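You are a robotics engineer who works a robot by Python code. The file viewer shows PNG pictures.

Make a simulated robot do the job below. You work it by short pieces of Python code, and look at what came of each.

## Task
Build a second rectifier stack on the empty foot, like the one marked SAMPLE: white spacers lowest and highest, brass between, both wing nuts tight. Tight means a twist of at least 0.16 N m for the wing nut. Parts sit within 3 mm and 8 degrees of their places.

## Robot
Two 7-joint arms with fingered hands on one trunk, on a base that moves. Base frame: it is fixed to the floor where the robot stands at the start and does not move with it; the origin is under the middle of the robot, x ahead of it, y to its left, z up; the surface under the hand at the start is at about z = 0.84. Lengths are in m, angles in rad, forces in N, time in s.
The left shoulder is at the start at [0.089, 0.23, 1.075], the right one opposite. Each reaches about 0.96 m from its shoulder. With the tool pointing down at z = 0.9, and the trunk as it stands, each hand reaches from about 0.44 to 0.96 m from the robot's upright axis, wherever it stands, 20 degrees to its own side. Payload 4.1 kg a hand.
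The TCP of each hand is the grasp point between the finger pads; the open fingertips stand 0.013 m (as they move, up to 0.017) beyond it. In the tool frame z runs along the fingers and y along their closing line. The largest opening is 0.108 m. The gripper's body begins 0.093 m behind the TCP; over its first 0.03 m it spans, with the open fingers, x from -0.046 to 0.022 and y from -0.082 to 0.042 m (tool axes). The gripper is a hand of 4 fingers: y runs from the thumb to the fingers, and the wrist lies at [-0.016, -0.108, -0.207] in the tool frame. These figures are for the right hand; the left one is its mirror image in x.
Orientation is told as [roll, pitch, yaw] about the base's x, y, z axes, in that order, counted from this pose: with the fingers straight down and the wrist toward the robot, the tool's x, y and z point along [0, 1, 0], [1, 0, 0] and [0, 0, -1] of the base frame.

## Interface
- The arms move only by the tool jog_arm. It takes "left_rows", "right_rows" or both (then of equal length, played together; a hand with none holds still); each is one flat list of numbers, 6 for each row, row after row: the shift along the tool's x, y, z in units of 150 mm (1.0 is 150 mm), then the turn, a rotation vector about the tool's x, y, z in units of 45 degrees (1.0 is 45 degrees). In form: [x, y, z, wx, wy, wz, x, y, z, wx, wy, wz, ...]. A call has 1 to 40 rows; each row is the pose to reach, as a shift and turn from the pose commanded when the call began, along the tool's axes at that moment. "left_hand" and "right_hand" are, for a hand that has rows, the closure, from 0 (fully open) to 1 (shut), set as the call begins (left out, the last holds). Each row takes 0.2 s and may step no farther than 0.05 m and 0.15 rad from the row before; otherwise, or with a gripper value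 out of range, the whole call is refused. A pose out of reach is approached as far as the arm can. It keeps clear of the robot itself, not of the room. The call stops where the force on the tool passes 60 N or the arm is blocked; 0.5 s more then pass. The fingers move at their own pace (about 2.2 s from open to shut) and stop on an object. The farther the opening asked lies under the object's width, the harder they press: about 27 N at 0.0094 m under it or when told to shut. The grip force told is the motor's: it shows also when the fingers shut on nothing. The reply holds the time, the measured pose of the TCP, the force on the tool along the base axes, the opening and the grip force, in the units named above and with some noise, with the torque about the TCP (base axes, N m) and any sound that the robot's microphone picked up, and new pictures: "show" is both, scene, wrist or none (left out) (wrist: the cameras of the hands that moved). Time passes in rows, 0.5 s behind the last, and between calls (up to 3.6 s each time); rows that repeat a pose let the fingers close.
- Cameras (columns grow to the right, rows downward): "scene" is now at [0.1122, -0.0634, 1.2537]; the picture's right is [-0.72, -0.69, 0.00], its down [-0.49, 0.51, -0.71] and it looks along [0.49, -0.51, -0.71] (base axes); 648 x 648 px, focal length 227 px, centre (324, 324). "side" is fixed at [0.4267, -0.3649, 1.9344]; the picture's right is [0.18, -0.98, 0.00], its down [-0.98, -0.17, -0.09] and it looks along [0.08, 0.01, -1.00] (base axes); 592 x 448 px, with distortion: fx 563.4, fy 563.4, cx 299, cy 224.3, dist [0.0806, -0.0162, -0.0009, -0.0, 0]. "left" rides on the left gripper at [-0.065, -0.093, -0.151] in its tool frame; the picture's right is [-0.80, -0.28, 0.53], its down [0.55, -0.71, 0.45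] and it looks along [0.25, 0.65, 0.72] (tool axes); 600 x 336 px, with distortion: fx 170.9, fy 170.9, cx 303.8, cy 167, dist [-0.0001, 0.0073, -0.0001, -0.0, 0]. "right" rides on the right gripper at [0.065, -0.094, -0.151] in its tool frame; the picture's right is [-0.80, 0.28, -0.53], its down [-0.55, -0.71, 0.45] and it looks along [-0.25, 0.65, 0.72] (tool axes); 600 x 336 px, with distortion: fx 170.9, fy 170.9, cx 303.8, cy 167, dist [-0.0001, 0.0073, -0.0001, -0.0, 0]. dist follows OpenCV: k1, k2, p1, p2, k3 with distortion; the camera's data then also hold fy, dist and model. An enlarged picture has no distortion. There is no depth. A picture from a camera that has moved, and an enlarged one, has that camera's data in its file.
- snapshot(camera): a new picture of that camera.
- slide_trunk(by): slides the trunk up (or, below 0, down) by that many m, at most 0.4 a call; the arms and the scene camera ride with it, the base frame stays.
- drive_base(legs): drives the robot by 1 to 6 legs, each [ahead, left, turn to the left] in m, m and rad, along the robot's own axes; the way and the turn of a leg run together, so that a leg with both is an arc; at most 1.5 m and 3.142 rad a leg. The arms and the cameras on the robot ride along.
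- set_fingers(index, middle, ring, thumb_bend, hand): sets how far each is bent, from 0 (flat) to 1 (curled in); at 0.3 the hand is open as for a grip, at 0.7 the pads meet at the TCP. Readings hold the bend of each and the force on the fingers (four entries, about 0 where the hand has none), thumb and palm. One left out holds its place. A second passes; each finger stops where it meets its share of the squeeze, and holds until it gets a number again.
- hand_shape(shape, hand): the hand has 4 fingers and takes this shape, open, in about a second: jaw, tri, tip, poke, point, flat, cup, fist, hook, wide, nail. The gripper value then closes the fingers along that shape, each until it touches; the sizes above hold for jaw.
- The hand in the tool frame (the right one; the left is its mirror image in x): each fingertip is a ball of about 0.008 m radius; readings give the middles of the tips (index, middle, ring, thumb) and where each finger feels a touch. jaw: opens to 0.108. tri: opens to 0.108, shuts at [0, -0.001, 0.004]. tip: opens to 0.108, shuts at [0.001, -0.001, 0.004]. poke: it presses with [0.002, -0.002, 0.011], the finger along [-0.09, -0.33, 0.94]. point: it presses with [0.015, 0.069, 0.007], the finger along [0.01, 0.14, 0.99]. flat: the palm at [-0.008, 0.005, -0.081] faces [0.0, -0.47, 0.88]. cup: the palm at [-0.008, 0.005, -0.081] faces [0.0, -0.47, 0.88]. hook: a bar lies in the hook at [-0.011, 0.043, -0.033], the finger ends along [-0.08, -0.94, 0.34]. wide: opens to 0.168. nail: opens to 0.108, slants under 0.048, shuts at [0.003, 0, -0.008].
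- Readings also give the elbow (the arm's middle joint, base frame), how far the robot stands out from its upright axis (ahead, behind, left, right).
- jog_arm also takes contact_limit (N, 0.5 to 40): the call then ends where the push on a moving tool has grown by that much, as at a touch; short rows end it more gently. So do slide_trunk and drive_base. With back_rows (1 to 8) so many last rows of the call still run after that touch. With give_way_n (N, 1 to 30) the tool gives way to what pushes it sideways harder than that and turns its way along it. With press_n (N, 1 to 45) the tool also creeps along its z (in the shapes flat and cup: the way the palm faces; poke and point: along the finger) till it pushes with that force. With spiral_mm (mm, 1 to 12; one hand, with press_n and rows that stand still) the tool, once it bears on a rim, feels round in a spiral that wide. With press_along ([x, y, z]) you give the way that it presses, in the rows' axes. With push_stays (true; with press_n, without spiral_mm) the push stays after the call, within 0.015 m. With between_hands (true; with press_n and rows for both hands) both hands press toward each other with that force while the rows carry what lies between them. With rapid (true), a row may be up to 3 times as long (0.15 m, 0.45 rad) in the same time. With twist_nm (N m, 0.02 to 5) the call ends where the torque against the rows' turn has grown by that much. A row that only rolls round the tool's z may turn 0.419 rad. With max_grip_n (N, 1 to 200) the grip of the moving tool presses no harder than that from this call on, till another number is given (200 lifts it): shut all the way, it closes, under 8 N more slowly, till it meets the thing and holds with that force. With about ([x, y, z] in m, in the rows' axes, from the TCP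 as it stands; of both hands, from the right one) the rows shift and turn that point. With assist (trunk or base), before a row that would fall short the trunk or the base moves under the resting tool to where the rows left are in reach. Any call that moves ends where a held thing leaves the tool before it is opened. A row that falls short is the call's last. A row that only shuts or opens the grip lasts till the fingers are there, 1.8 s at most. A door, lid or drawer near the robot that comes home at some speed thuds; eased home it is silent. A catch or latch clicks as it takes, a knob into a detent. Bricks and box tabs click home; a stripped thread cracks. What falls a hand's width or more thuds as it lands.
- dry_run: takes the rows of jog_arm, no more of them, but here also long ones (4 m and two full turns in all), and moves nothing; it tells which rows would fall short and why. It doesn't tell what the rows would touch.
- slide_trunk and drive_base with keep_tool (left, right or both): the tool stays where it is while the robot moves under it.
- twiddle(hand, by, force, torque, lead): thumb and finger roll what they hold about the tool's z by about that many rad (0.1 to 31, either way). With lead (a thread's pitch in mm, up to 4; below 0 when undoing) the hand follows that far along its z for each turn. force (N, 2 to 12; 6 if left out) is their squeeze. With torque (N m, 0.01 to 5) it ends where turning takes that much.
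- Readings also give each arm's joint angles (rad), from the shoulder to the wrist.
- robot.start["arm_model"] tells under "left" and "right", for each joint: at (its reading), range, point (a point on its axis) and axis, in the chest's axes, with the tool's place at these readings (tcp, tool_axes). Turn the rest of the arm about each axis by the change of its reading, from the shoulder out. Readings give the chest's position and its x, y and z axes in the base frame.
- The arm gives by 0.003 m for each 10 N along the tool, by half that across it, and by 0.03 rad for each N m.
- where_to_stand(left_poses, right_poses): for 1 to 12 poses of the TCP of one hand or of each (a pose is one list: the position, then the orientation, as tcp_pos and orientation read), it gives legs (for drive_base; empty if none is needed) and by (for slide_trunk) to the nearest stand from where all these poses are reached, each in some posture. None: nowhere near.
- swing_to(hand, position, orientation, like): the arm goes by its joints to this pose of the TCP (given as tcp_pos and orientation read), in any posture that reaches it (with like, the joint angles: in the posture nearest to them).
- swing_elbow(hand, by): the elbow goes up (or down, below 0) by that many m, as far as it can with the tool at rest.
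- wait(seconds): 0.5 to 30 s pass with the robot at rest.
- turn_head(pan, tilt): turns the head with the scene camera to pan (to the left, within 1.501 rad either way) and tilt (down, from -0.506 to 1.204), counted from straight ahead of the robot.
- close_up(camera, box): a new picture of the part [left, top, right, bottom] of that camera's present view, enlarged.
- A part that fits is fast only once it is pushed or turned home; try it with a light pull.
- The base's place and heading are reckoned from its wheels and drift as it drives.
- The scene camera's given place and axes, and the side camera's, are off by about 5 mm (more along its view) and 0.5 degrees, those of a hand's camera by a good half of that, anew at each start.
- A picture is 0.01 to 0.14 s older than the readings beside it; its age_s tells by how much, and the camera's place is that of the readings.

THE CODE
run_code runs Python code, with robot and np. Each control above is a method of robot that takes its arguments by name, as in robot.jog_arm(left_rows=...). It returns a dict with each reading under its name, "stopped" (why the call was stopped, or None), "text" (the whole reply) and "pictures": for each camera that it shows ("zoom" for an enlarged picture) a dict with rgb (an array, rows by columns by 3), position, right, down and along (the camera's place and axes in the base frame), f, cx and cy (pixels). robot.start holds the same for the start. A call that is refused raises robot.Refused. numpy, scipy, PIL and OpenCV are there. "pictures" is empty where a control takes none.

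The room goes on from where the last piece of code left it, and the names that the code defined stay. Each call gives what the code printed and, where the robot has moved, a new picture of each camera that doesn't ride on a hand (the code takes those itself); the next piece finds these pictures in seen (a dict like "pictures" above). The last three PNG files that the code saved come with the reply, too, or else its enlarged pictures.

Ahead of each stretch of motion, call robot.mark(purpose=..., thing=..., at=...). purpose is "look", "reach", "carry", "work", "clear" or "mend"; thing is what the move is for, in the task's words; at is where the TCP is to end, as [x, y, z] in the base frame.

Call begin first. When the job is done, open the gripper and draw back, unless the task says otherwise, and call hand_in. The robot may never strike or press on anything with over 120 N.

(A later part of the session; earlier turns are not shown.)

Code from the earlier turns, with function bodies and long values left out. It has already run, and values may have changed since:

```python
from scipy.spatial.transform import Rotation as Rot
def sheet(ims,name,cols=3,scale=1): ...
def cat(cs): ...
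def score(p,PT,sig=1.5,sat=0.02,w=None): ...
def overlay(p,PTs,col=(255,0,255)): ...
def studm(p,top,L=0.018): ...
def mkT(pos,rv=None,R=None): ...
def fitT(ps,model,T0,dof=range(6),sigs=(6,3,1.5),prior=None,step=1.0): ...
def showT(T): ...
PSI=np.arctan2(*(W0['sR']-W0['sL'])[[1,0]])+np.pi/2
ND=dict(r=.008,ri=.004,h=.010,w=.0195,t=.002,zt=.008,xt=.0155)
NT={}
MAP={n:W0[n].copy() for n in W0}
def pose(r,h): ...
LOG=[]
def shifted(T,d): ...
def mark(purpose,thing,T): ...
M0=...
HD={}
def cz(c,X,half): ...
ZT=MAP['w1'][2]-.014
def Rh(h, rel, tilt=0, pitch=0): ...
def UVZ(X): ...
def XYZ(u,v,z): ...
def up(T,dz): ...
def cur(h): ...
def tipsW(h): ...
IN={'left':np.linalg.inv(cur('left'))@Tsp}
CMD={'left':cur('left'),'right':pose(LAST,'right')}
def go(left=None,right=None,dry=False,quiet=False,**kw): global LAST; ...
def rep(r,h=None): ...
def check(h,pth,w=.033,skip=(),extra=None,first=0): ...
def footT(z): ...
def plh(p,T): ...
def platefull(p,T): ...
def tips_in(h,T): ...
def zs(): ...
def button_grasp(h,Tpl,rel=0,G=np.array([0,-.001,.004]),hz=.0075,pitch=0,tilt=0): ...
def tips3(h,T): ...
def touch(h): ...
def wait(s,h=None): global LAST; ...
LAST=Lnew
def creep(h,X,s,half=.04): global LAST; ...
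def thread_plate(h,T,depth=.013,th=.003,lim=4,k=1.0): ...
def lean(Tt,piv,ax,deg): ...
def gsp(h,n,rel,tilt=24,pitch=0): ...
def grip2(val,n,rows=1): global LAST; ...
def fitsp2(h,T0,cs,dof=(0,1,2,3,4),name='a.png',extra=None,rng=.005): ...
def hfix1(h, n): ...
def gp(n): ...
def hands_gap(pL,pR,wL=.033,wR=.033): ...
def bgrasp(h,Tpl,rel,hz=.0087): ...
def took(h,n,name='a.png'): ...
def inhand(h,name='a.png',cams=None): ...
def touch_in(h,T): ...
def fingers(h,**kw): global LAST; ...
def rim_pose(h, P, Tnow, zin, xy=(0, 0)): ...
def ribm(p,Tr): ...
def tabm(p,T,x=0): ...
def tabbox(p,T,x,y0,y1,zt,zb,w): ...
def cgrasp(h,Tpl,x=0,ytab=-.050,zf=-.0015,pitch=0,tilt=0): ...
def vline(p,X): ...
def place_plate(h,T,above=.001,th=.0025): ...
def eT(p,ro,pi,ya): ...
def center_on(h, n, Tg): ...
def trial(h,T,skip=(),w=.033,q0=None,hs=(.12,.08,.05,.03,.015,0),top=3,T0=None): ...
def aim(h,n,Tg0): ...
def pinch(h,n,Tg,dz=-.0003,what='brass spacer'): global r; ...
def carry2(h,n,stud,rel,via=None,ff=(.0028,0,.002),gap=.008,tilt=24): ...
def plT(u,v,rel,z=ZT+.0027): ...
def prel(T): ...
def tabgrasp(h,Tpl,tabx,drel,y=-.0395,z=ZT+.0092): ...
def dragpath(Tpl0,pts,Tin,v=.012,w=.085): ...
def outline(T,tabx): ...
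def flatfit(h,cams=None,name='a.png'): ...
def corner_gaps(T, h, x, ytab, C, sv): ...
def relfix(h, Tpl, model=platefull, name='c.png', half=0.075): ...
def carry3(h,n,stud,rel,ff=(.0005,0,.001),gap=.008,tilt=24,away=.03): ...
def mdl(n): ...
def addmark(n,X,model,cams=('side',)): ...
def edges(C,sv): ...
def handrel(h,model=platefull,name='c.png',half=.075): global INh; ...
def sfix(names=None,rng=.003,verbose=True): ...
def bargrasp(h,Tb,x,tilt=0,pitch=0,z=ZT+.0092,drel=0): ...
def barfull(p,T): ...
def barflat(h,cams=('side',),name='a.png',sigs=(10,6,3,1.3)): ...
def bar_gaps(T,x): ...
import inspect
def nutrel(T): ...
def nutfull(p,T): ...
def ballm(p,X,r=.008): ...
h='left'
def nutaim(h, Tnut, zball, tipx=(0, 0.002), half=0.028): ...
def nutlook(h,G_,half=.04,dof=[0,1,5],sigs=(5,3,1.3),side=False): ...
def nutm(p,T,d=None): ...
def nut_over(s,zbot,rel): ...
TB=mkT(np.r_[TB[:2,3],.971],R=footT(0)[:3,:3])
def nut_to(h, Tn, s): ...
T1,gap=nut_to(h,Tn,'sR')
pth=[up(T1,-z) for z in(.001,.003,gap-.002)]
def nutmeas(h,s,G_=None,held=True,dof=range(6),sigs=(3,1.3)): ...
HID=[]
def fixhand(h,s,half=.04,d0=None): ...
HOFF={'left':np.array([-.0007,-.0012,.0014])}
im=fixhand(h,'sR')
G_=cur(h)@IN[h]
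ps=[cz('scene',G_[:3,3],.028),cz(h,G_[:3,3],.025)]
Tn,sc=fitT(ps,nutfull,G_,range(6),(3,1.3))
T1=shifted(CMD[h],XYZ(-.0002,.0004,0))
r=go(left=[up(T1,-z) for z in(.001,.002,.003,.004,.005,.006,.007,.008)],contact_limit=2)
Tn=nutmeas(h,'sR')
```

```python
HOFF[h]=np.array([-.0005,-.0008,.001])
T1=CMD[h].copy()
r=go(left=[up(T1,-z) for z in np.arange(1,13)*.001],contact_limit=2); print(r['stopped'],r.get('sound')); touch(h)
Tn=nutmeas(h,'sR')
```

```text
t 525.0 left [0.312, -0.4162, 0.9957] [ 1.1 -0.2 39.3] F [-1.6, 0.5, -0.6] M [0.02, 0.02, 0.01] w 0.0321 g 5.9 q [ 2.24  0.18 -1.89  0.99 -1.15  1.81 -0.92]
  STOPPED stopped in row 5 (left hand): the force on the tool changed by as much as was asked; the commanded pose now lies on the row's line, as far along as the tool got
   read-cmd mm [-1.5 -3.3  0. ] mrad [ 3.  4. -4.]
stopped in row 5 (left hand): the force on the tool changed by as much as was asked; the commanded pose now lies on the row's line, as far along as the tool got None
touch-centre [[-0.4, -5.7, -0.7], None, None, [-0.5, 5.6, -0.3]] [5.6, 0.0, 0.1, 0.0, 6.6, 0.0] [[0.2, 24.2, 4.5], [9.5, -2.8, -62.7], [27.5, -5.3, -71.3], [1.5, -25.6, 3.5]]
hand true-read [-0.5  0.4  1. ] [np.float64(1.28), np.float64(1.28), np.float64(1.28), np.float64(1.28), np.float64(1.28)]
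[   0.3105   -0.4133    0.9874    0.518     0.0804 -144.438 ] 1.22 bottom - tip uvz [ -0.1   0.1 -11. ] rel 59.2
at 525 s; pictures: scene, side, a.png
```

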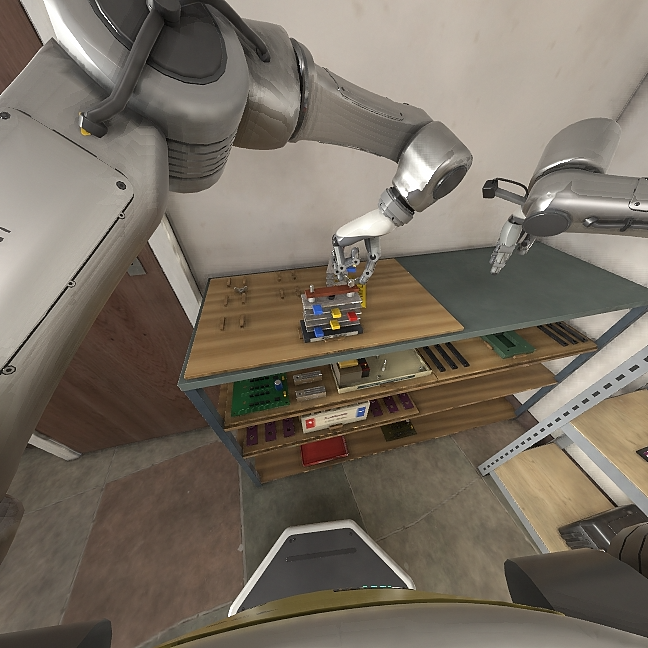

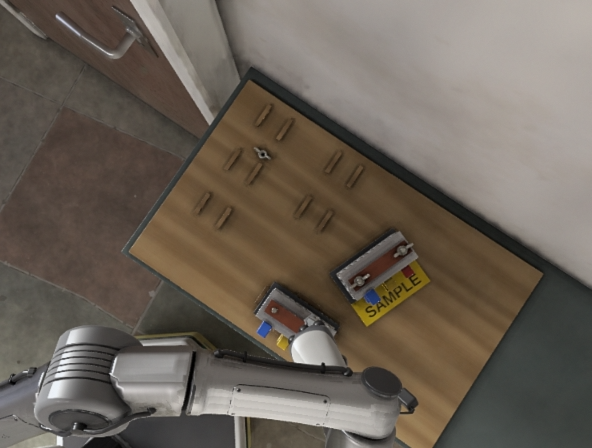

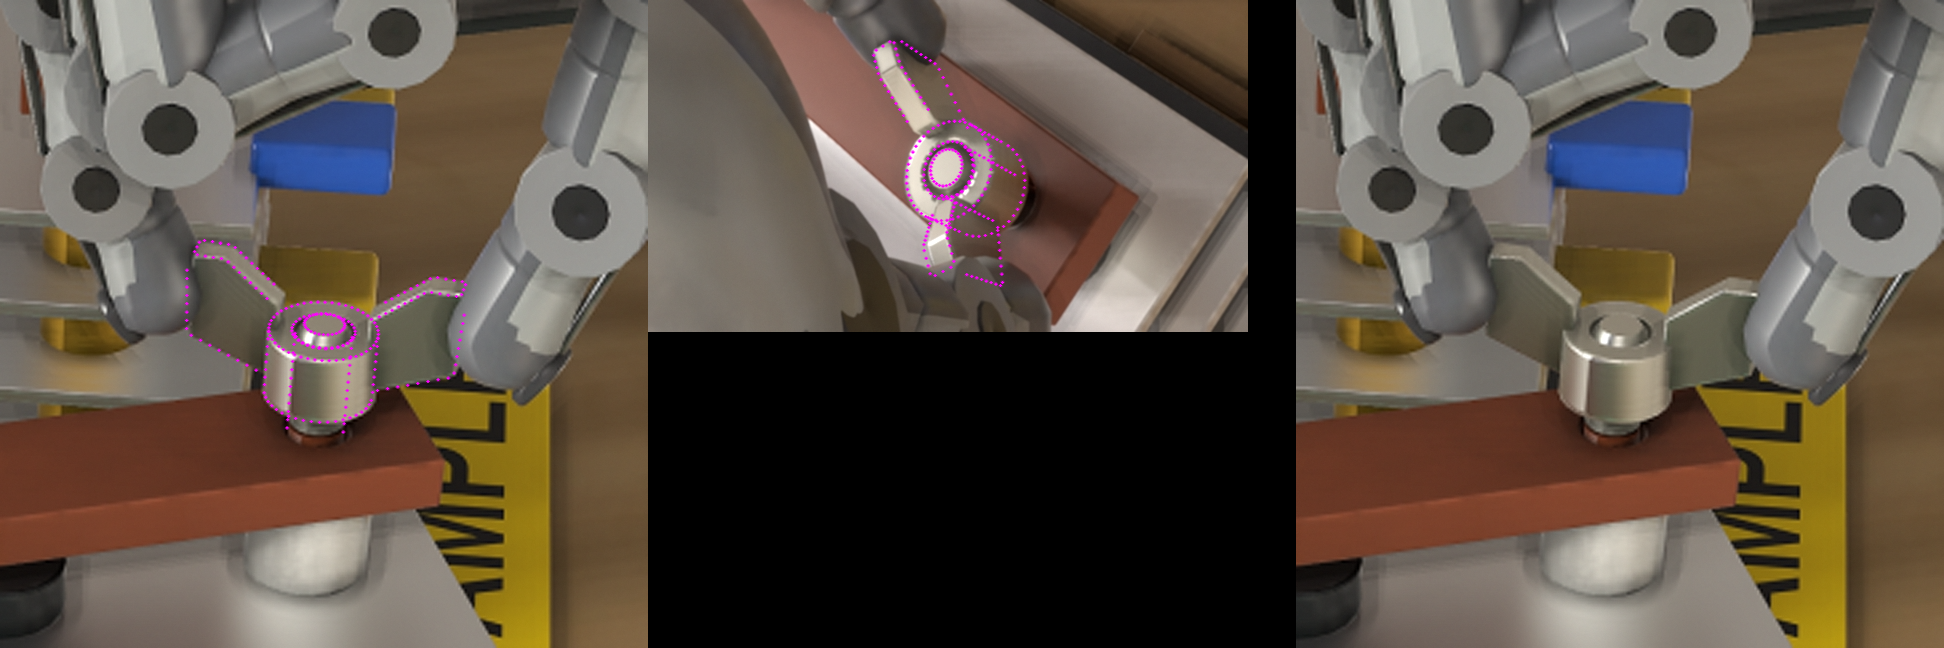

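```python
print(r['text'])
T1=shifted(CMD[h],[-.0007,.0002,0])
r=go(left=[up(T1,-z) for z in np.arange(1,9)*.001],contact_limit=3); print(r['stopped'],r.get('sound')); touch(h)
Tn=nutmeas(h,'sR')
```

```text
time: 525.0
left_tcp_pos: [0.312, -0.4162, 0.9957]
left_orientation: [0.02, -0.003, 0.686]
left_force: [-1.6, 0.5, -0.6]
left_torque: [0.02, 0.02, 0.01]
left_width: 0.0321
left_finger_force: 5.9
left_shape: tip
left_bend: [0.57, 1.0, 1.0, 0.58]
left_finger forces: [5.6, 0.0, 0.1, 0.0, 6.6, 0.0]
left_fingertips: [[0.0002, 0.0242, 0.0045], [0.0095, -0.0028, -0.0627], [0.0275, -0.0053, -0.0713], [0.0015, -0.0256, 0.0035]]
left_touch: [[-0.0002, 0.0185, 0.0038], -, -, [0.001, -0.02, 0.0032]]
left_joint angles: [2.239, 0.182, -1.89, 0.988, -1.152, 1.808, -0.922]
left_elbow: [0.2512, -0.1455, 1.2718]
right_tcp_pos: [0.1453, -0.7187, 1.0018]
right_orientation: [0.004, -0.003, -1.289]
right_force: [-0.2, 0.2, -0.2]
right_torque: [0.0, 0.05, -0.02]
right_width: 0.0352
right_finger_force: 0.1
right_shape: tri
right_bend: [0.56, 0.56, 0.95, 0.57]
right_finger forces: [0.0, 0.0, 0.0, 0.1, 0.0, 0.0]
right_fingertips: [[0.0091, 0.026, 0.0054], [-0.0093, 0.026, 0.0044], [-0.0273, -0.0078, -0.0598], [-0.0021, -0.027, 0.0023]]
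right_joint angles: [1.581, 1.635, -1.381, 2.143, 1.232, -1.529, 1.611]
right_elbow: [-0.2447, -0.6295, 1.1808]
left joints allow a turn about the tool's z of: [2.269, -0.349]
trunk travel left (down, up): [-0.55, 0.39]
robot x, y, heading: [-0.1306, -0.0237, -0.541]
stands out: [0.644, 0.289, 0.31, 0.663]
chest position: [-0.1277, -0.0282, 1.0431]
chest axes: [[0.8583, -0.5131, -0.0038], [0.5131, 0.8583, 0.0027], [0.0018, -0.0042, 1.0]]
head pan, tilt: [-0.099, 0.721]
stops so far: 1
stopped in row 5 (left hand): the force on the tool changed by as much as was asked; the commanded pose now lies on the row's line, as far along as the tool got
t 526.2 left [0.312, -0.4151, 0.9942] [ 1.1 -0.2 39.3] F [1.9, -0.9, 1.2] M [0.0, 0.0, -0.01] w 0.0331 g 6.0 q [ 2.24  0.18 -1.89  1.   -1.15  1.81 -0.92]
  STOPPED stopped in row 4 (left hand): the force on the tool changed by as much as was asked; the commanded pose now lies on the row's line, as far along as the tool got
   read-cmd mm [-0.8 -2.4  0. ] mrad [ 3.  4. -4.]
stopped in row 4 (left hand): the force on the tool changed by as much as was asked; the commanded pose now lies on the row's line, as far along as the tool got None
touch-centre [[-0.2, -5.0, -0.6], None, None, [-0.7, 7.0, -0.7]] [6.5, 0.0, 0.1, 0.1, 6.0, 0.0] [[0.2, 24.2, 4.5], [9.5, -2.8, -62.7], [27.5, -5.3, -71.3], [1.5, -25.6, 3.5]]
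hand true-read [-1.   0.2  1.2] [np.float64(1.24), np.float64(1.24), np.float64(1.24), np.float64(1.24), np.float64(1.24)]
[   0.3104   -0.4133    0.9874    0.6305    0.1101 -144.5901] 1.2 bottom - tip uvz [ -0.2   0.  -11. ] rel 59.0
at 526 s; pictures: scene, side, a.png
```

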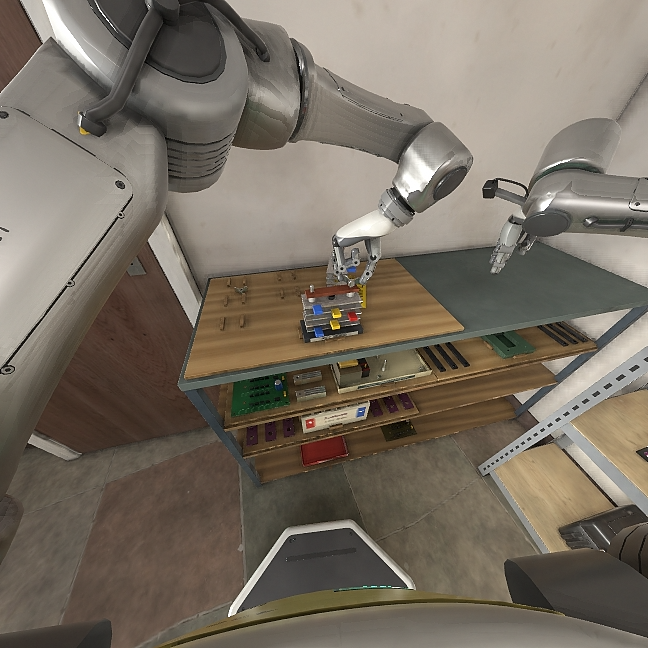

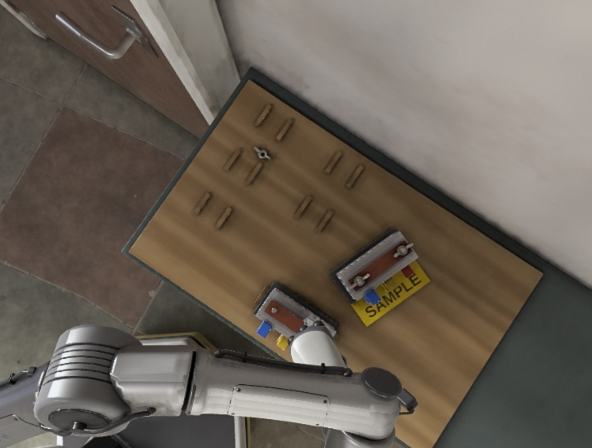

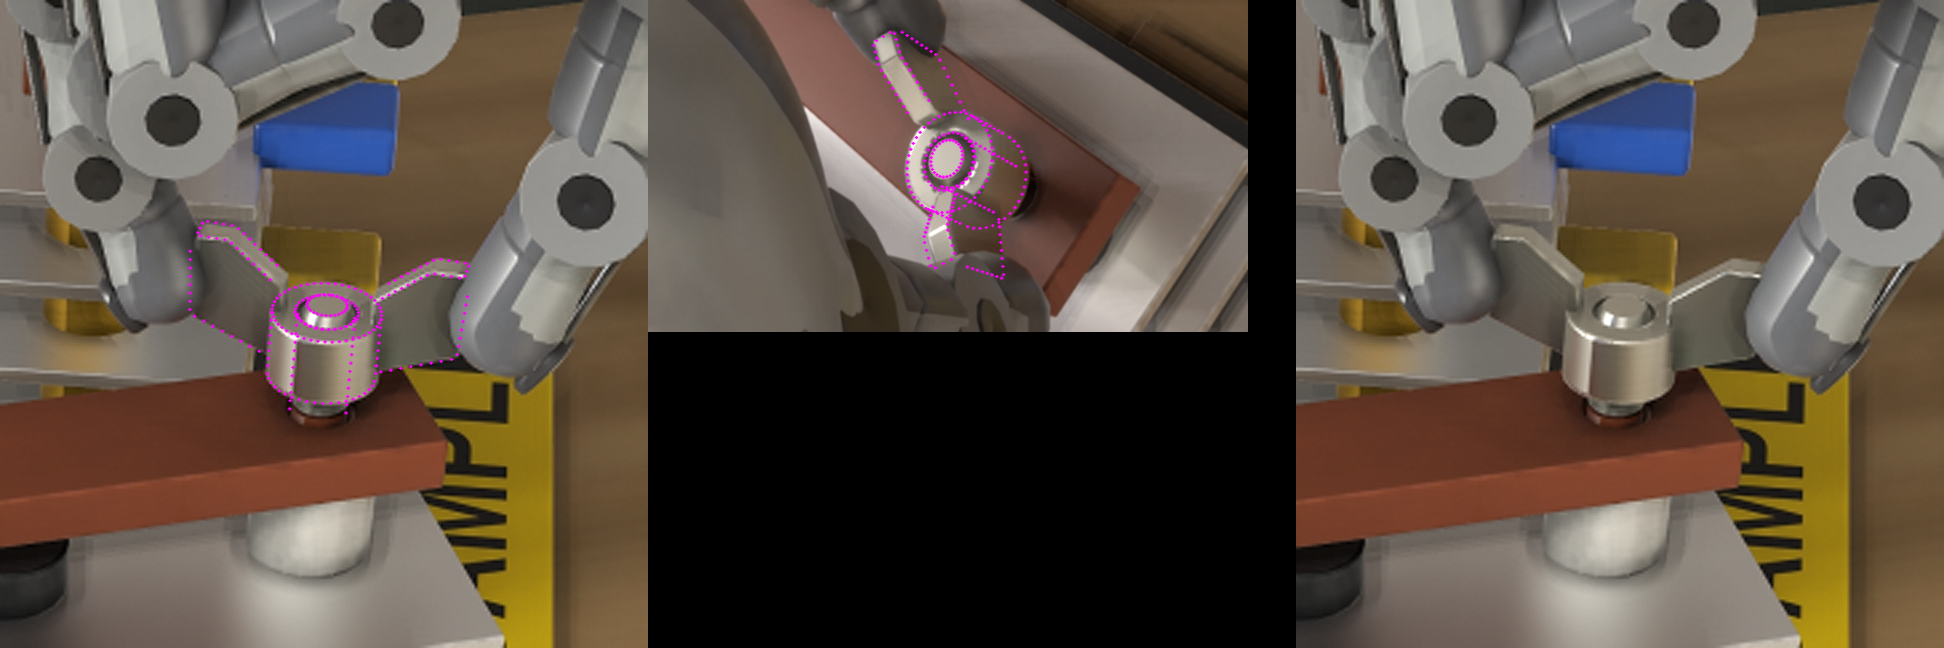

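```python
def spin(h,ang,step=.145,pt=None,**kw):
    # turn the hand clockwise about the vertical through the nut
    global LAST,r
    C=cur(h); ax=C[:3,:3].T@np.array([0,0,-1.]); pt=IN[h][:3,3] if pt is None else pt; pt=pt+ax*(.004-pt[2])/ax[2]
    n=int(np.ceil(abs(ang)/step+.8)); w=np.ones(n); w[0]=.55; w[-1]=.65; th=np.cumsum(w)/w.sum()*ang
    rows=[float(x) for t in th for x in np.r_[0,0,0,ax*t/(np.pi/4)]]
    r=robot.jog_arm(**{h+'_rows':rows},about=[float(x) for x in pt],**kw); LAST=r; LOG.append({k:v for k,v in r.items() if k!='pictures'}); HD.clear(); CMD[h]=pose(r,h); rep(r,h); touch(h)
    print([l for l in r['text'].split('\n') if 'allow' in l or 'sound' in l or 'hear' in l]); return r
mark('work','wing nut',CMD[h])
r=spin(h,2.0,press_n=2.5,give_way_n=2,twist_nm=.12)
Tn=nutmeas(h,'sR',G_=mkT(Tn[:3,3],R=(cur(h)@IN[h])[:3,:3]))
```

```text
t 529.7 left [0.3091, -0.413, 0.9931] [  1.5  -0.6 -75.4] F [-0.1, -1.1, 2.6] M [-0.02, -0.01, 0.03] w 0.0318 g 6.2 q [ 1.97  0.69 -1.52  1.58 -1.48  0.92 -2.54]
touch-centre [[0.5, -5.7, 0.8], None, None, [0.3, 6.2, 0.7]] [7.0, 0.0, 0.0, 0.1, 5.4, 0.0] [[-0.1, 24.3, 4.7], [9.5, -2.8, -62.7], [27.5, -5.3, -71.3], [2.0, -25.3, 3.1]]
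["left joints allow a turn about the tool's z of: [0.175, -2.443]"]
hand true-read [-0.2  0.2  1.4] [np.float64(0.86), np.float64(0.86), np.float64(0.86), np.float64(0.86), np.float64(0.86)]
[  0.3108  -0.414    0.9866   0.3641   0.9725 104.474 ] 0.97 bottom - tip uvz [  0.4  -0.5 -11.8] rel 128.1
at 530 s; pictures: scene, side, a.png
```

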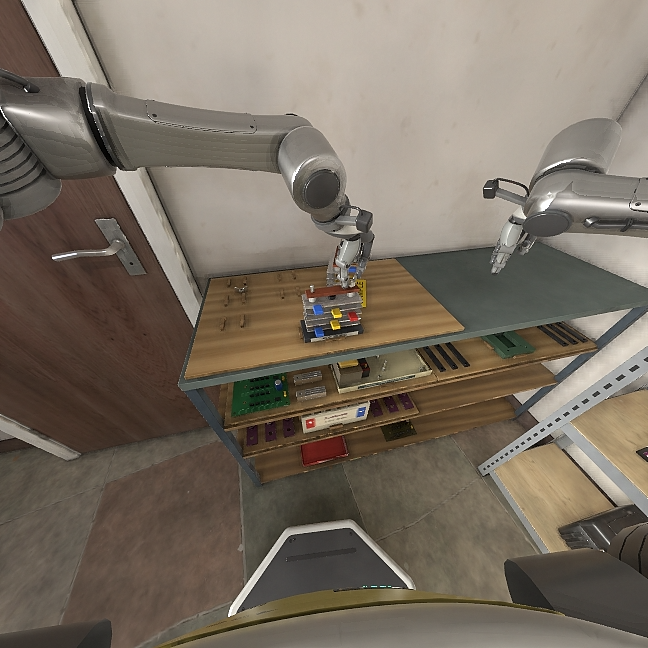

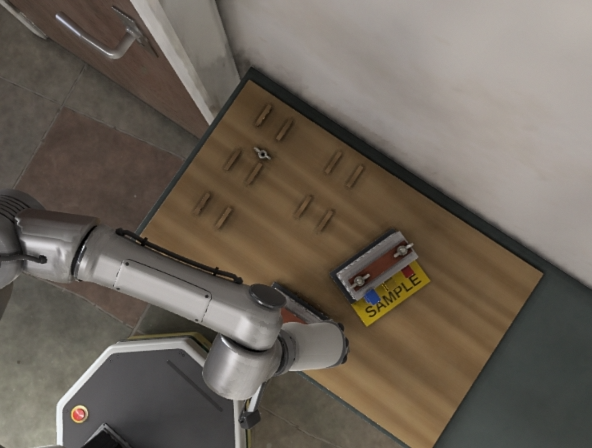

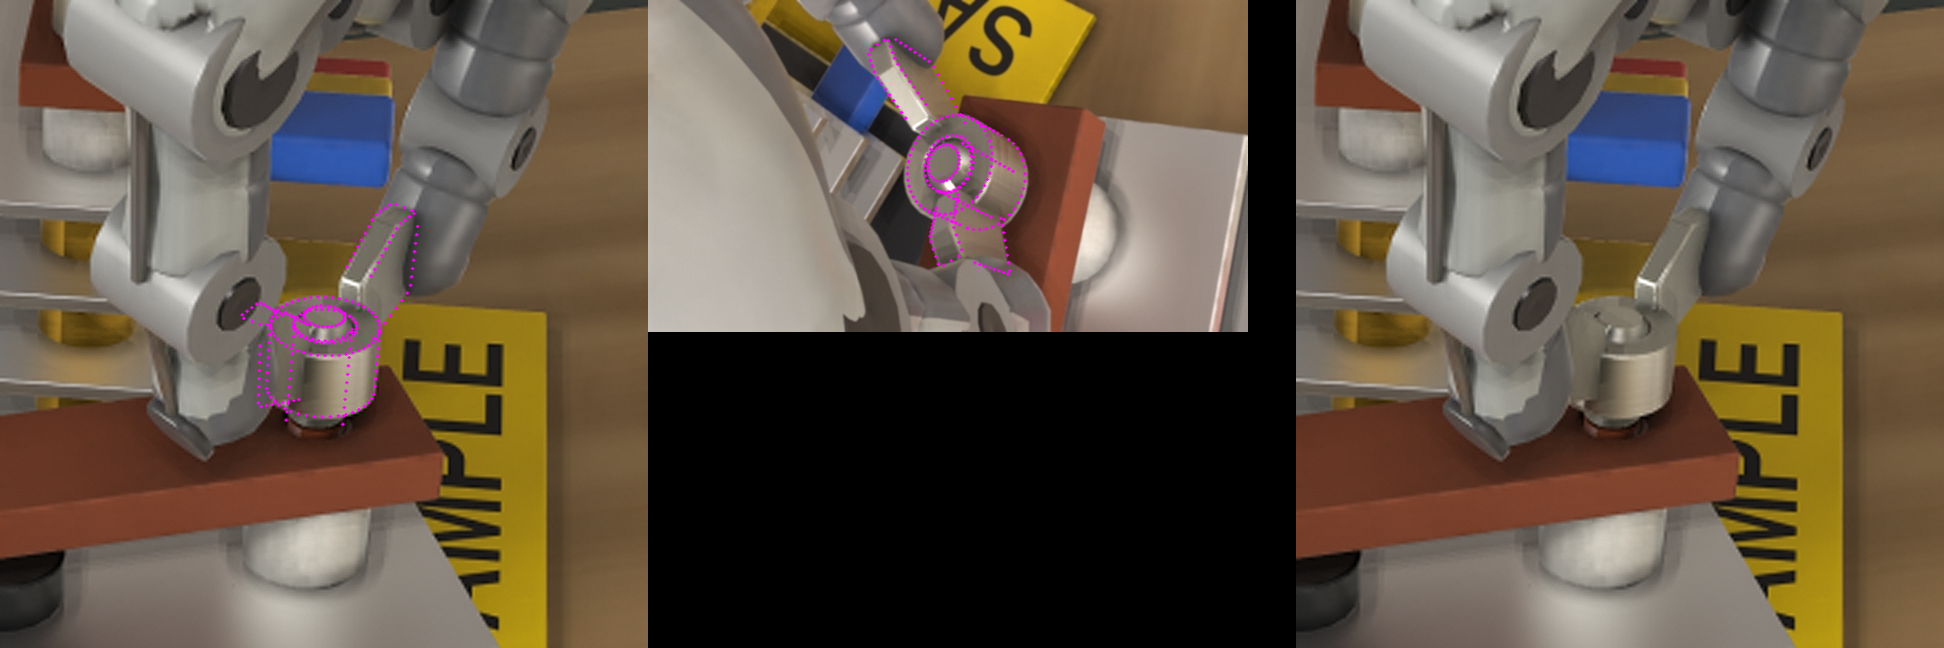

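```python
seen_=set()
for L in LOG:
    for hh in('left','right'):
        if L.get(hh+'_shape')=='tip':
            k=(hh,round(L[hh+'_width'],2))
            if k not in seen_: seen_.add(k); print(k,L[hh+'_width'],L[hh+'_bend'],L[hh+'_fingertips'][0],L[hh+'_fingertips'][3])
print(np.round((cur(h)-CMD[h])[:3,3]*1e3,1),UVZ(tipsW(h)))
```

```text
('left', 0.11) 0.1078 [0.3, 0.93, 0.95, 0.15] [0.0001, 0.0614, 0.0027] [0.0077, -0.0612, 0.0019]
('right', 0.03) 0.0319 [0.57, 0.93, 0.95, 0.58] [0.0004, 0.0248, 0.0052] [-0.002, -0.0252, 0.0031]
('right', 0.01) 0.0069 [0.66, 0.96, 0.98, 0.67] [0.0005, 0.0111, 0.0052] [0.0, -0.0171, 0.0038]
('left', 0.03) 0.0326 [0.57, 0.93, 0.95, 0.57] [-0.0003, 0.0235, 0.004] [0.0022, -0.0241, 0.0029]
('left', 0.01) 0.0075 [0.68, 0.97, 0.99, 0.67] [-0.0012, 0.0098, 0.0049] [0.0011, -0.0182, 0.0036]
('right', 0.0) 0.0 [0.67, 0.93, 0.95, 0.7] [0.0027, 0.0058, 0.0052] [0.0013, -0.0076, 0.0041]
('right', 0.1) 0.1049 [0.3, 0.93, 0.95, 0.31] [0.0, 0.061, 0.0031] [-0.007, -0.0605, 0.0019]
('left', 0.02) 0.0155 [0.66, 0.97, 1.0, 0.63] [-0.0012, 0.0122, 0.0045] [-0.0001, -0.0175, 0.0031]
('left', 0.04) 0.0356 [0.58, 0.93, 0.95, 0.57] [0.0002, 0.0246, 0.004] [0.0023, -0.0247, 0.0032]
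('right', 0.02) 0.0157 [0.63, 0.93, 0.95, 0.64] [-0.0002, 0.0161, 0.0052] [0.0001, -0.0158, 0.0034]
('right', 0.04) 0.0366 [0.56, 0.93, 0.95, 0.57] [-0.0001, 0.0257, 0.0042] [-0.0023, -0.0257, 0.0032]
('left', 0.05) 0.0457 [0.53, 0.93, 0.95, 0.53] [0.0002, 0.0297, 0.004] [0.0031, -0.0305, 0.0031]
[-0.2  0.2  1.4] [[ 0.4636 -0.2734  0.9901]
 [ 0.4525 -0.2467  1.0574]
 [ 0.4649 -0.2337  1.0665]
 [ 0.4345 -0.2332  0.9912]]
at 530 s; pictures: none, as the robot has not moved
```

```python
def circ_pose(h,s,R_,ang,z,P,Rm,e=np.zeros(3)):
    a=PSI+np.radians(ang); X=np.r_[MAP[s][:2]+R_*np.array([np.cos(a),np.sin(a)]),z]
    return mkT(X-Rm@P-e,R=Rm)
PI_=np.array([0,.0455,.004]); Rm=Rh(h,-48); e=np.array([-.0002,.0002,.0014])
pth=[CMD[h].copy()]+[circ_pose(h,'sR',R_*1e-3,a,z,PI_,Rm,e) for R_,a,z in[(44,-55,.990),(40,-59,.990),(35,-66,.9895),(30,-78,.989),(26,-95,.9885),(22.5,-117,.988),(20,-142,.988),(19,-165,.988),(19,-178,.988)]]
print([np.round(UVZ((T[:3,3]-CMD[h][:3,3]))[0]*1e3).tolist() for T in pth])
ring=[circ_pose(h,'sR',.019,a,.986,PI_,Rm,e) for a in range(0,360,30)]
check(h,pth+ring,.076)
mark('work','wing nut',pth[-1])
r=go(left=pth,left_hand=.3); touch(h)
Tn=nutmeas(h,'sR',G_=Tn,held=False,dof=[0,1,2,5])
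def polar(h,s,i=0): d=UVZ(tipsW(h)[i]-MAP[s])[0]; return round(np.hypot(d[0],d[1])*1e3,1),round(np.degrees(np.arctan2(d[1],d[0])),1),round(tipsW(h)[i][2],4)
print(polar(h,'sR'))
```

```text
[[0.0, 0.0, 0.0], [-3.0, -2.0, -0.0], [-8.0, -0.0, -0.0], [-14.0, 2.0, -1.0], [-22.0, 5.0, -1.0], [-31.0, 8.0, -2.0], [-39.0, 14.0, -2.0], [-44.0, 22.0, -2.0], [-47.0, 29.0, -2.0], [-48.0, 33.0, -2.0]]
left 22 q [ 1.98  0.74 -1.54  1.68 -1.5   0.92 -2.41] margin 0.48(j7) err 0.0000 dq 0.12 elb [0.35 0.19 1.25]
    [('sR', (-10.5, 19)), ('stack', (22.4, 20)), ('sL', (32.9, 22)), ('sample', (61.7, 20)), ('foot', (110.9, 20))]
t 533.4 left [0.2783, -0.3626, 0.9919] [  0.1   0.3 -71.5] F [-0.4, -0.5, 0.1] M [-0.02, -0.01, 0.0] w 0.0761 g 0.1 q [ 2.01  0.77 -1.53  1.78 -1.53  0.94 -2.31]
   read-cmd mm [-0.6  0.9  1.3] mrad [5. 1. 2.]
touch-centre [None, None, None, None] [0.1, 0.0, 0.0, 0.0, 0.0, 0.1] [[-0.4, 44.5, 4.3], [9.0, -4.0, -51.3], [26.5, -8.4, -60.3], [5.5, -46.2, 3.4]]
hand true-read [-0.7  0.6  0.9] [np.float64(0.65), np.float64(0.66), np.float64(0.67), np.float64(0.66), np.float64(0.67)]
[  0.3122  -0.4126   0.9867   0.3641   0.9725 109.7036] 0.58 bottom - tip uvz [  1.1   1.3 -11.7] rel 133.3
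(np.float64(21.4), np.float64(178.1), np.float64(0.9883))
at 533 s; pictures: scene, side, a.png
```

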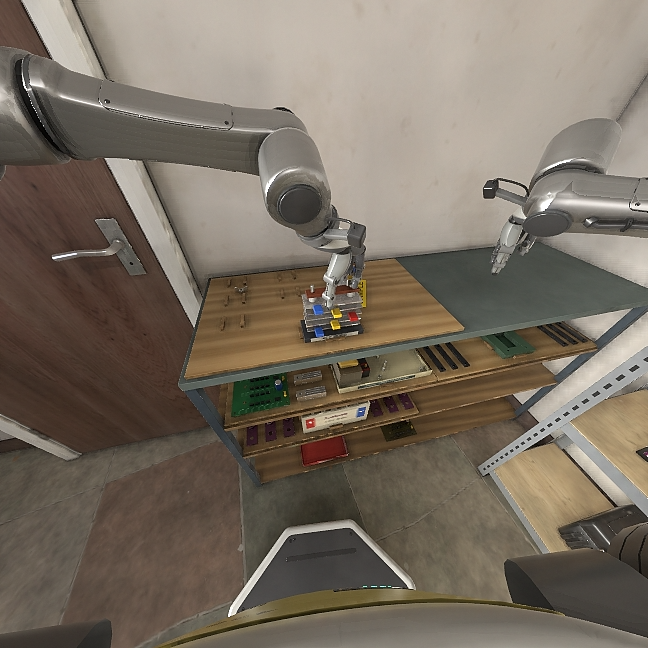

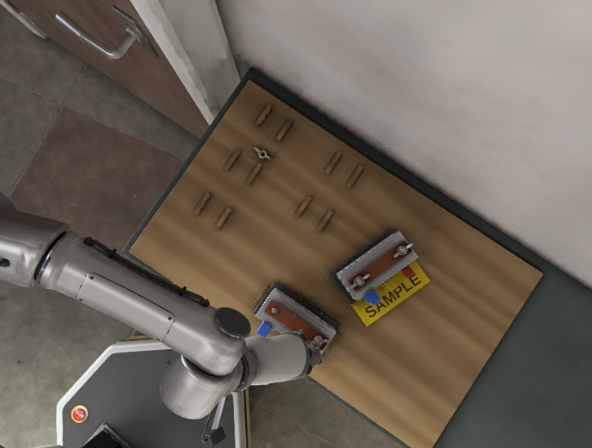

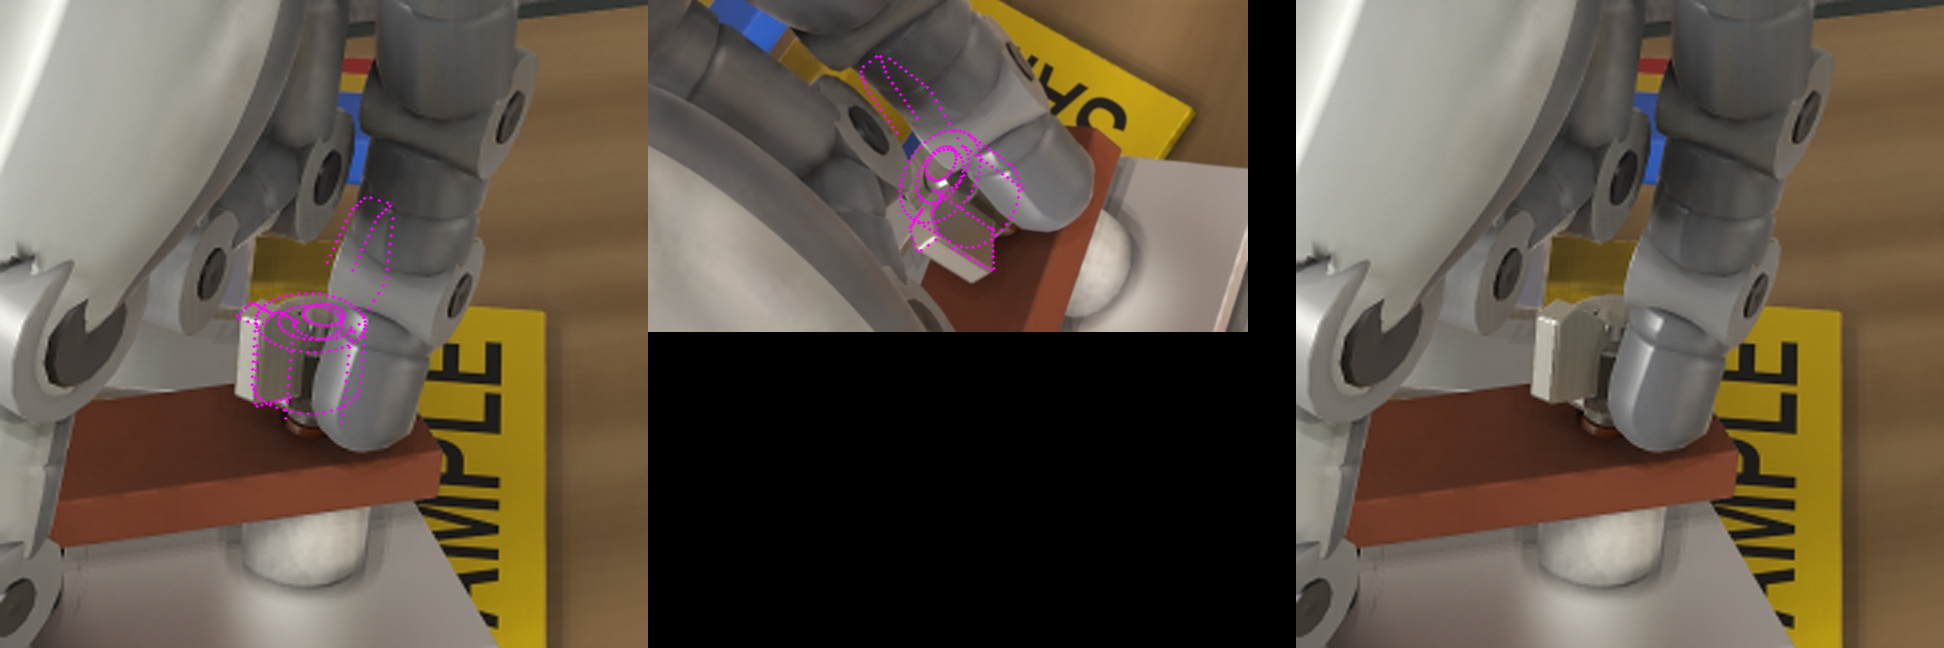

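```python
PI_=np.array([-.0004,.0445,.0043]); e=np.array([-.0008,.0009,.0022])
angs=np.linspace(178,-360,28)[1:]
pth=[circ_pose(h,'sR',.0188,a,z,PI_,Rm,e) for a,z in zip(angs,np.linspace(.988,.9868,len(angs)))]
mark('work','wing nut',pth[-1])
r=go(left=pth,contact_limit=3); touch(h); print(r['stopped'])
print(polar(h,'sR'))
HID=['sR']
def nutfree(h,s,z0,rel0,cams=None,half=.03):
    # height and heading of a nut on its stud
    ps=[cz(c,MAP[s],half) for c in (cams or ['scene',h])]; res=[]
    for dz in(-.003,-.0015,0,.0015):
        for da in(-15,0,15):
            res.append(fitT(ps,nutfull,mkT(np.r_[MAP[s][:2],z0+dz],[0,0,PSI+np.radians(rel0+da)]),[2,5],(3,1.5)))
    T,sc=max(res,key=lambda a:a[1]); T,sc=fitT(ps,nutfull,T,[0,1,2,5],(1.5,))
    print('hub top %.4f gap to bar %.1f mm rel %.1f score %.2f'%(T[2,3],(T[2,3]-.010-.971)*1e3,nutrel(T),sc),np.round(UVZ(T[:3,3]-MAP[s])[0][:2]*1e3,1))
    sheet([overlay(p,[nutfull(p,T),studm(p,MAP[s])]) for p in ps]+[ps[0]['rgb']],'a.png',3); return T
sfix(['sL','sS','sn1']); fixhand(h,'sR'); Tn=nutfree(h,'sR',.9845,polar(h,'sR')[1]-30)
```

```text
t 534.8 left [0.2869, -0.3558, 0.9891] [  0.1   0.3 -71.5] F [-1.2, -0.4, 0.7] M [0.03, 0.02, 0.01] w 0.0761 g 0.0 q [ 2.02  0.8  -1.54  1.8  -1.52  0.92 -2.33]
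  STOPPED stopped in row 3 (left hand): the force on the tool changed by as much as was asked; the commanded pose now lies on the row's line, as far along as the tool got
   read-cmd mm [-0.6  0.9 -0.1] mrad [5. 1. 2.]
touch-centre [None, None, None, None] [0.1, 0.0, 0.1, 0.0, 0.0, 0.0] [[-0.4, 44.5, 4.3], [9.0, -4.0, -51.3], [26.5, -8.4, -60.3], [5.5, -46.2, 3.4]]
stopped in row 3 (left hand): the force on the tool changed by as much as was asked; the commanded pose now lies on the row's line, as far along as the tool got
(np.float64(18.4), np.float64(146.7), np.float64(0.9846))
scene [-0.1  0.4  0.1 -0.3  0.1  0. ] [('sL', np.float64(1.62)), ('sn1', np.float64(1.26))] ['sL', 'sn1']
hand true-read [ 0.6  1.2 -0.1] [np.float64(0.56), np.float64(0.5), np.float64(0.59), np.float64(0.5), np.float64(0.59)]
hub top 0.9858 gap to bar 4.8 mm rel 111.5 score 0.66 [ 0.6 -0.2]
at 535 s; pictures: scene, side, a.png
```

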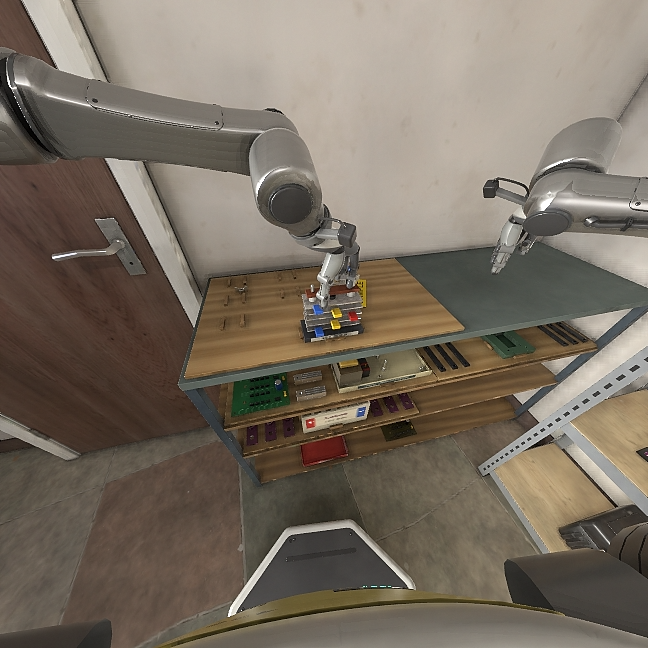

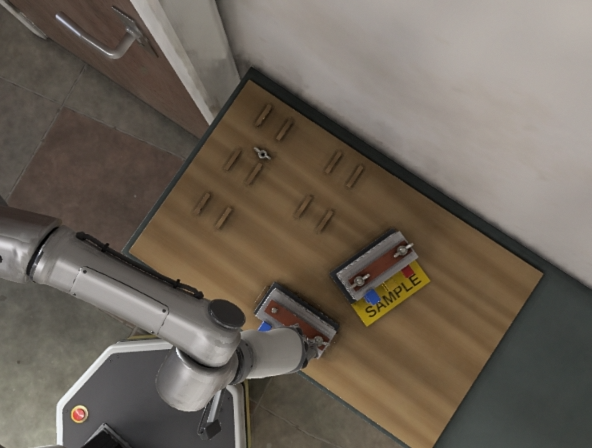

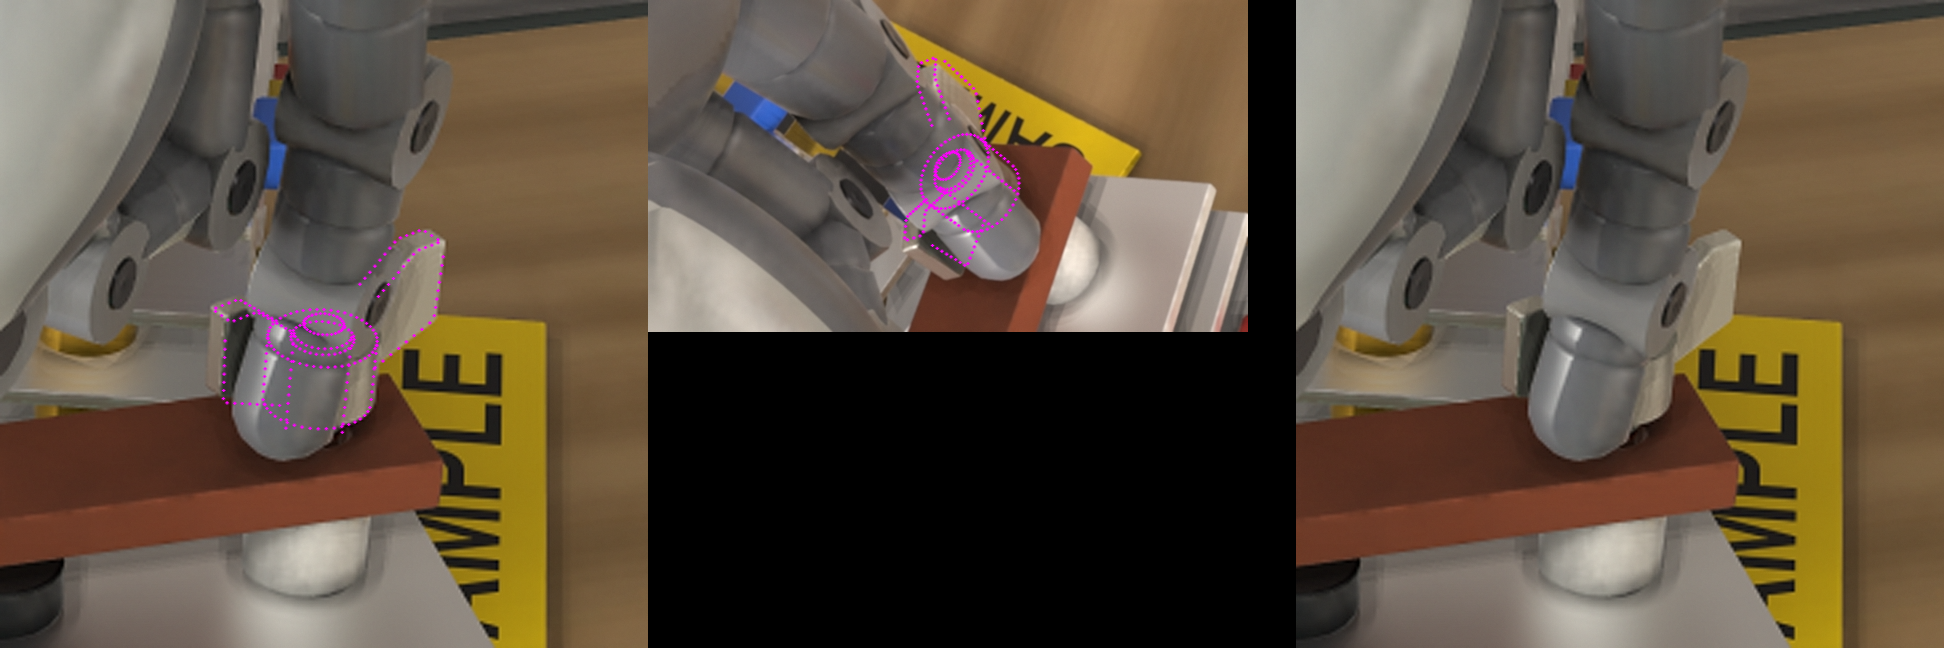

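```python
p0=cz('scene',footT(.96)[:3,3],.07)
e=np.array([-.0008,.0009,.0008])
angs=[141,135,129,123,117,112,112,112,112]
pth=[circ_pose(h,'sR',.0195,a,.9878,PI_,Rm,e) for a in angs]
r=go(left=pth,contact_limit=4.5); touch(h); print(r['stopped']); print([l for l in r['text'].split('\n') if 'mean' in l])
print(polar(h,'sR'))
p1=cz('scene',footT(.96)[:3,3],.07)
sheet([p0,p1,np.clip(128+2*(p1['rgb'].astype(int)-p0['rgb']),0,255).astype(np.uint8)],'b.png',3)
```

```text
t 537.1 left [0.2972, -0.3513, 0.9918] [ -0.1   0.4 -71.7] F [-1.0, 0.8, -1.2] M [0.04, 0.03, -0.07] w 0.0767 g 0.0 q [ 2.    0.82 -1.54  1.79 -1.51  0.92 -2.37]
   read-cmd mm [-1.2  1.3  0.5] mrad [ 6.  3. -1.]
touch-centre [[5.3, 8.0, -1.9], None, None, None] [2.0, 0.1, 0.0, 0.0, 0.0, 0.0] [[0.9, 44.9, 3.6], [9.0, -4.0, -51.3], [26.5, -8.4, -60.3], [5.5, -46.2, 3.4]]
None
['left_mean force: [-2.3, -0.05, -0.46]', 'right_mean force: [0.17, 0.14, 0.25]']
(np.float64(20.0), np.float64(109.3), np.float64(0.9879))
at 537 s; pictures: scene, side, b.png
```

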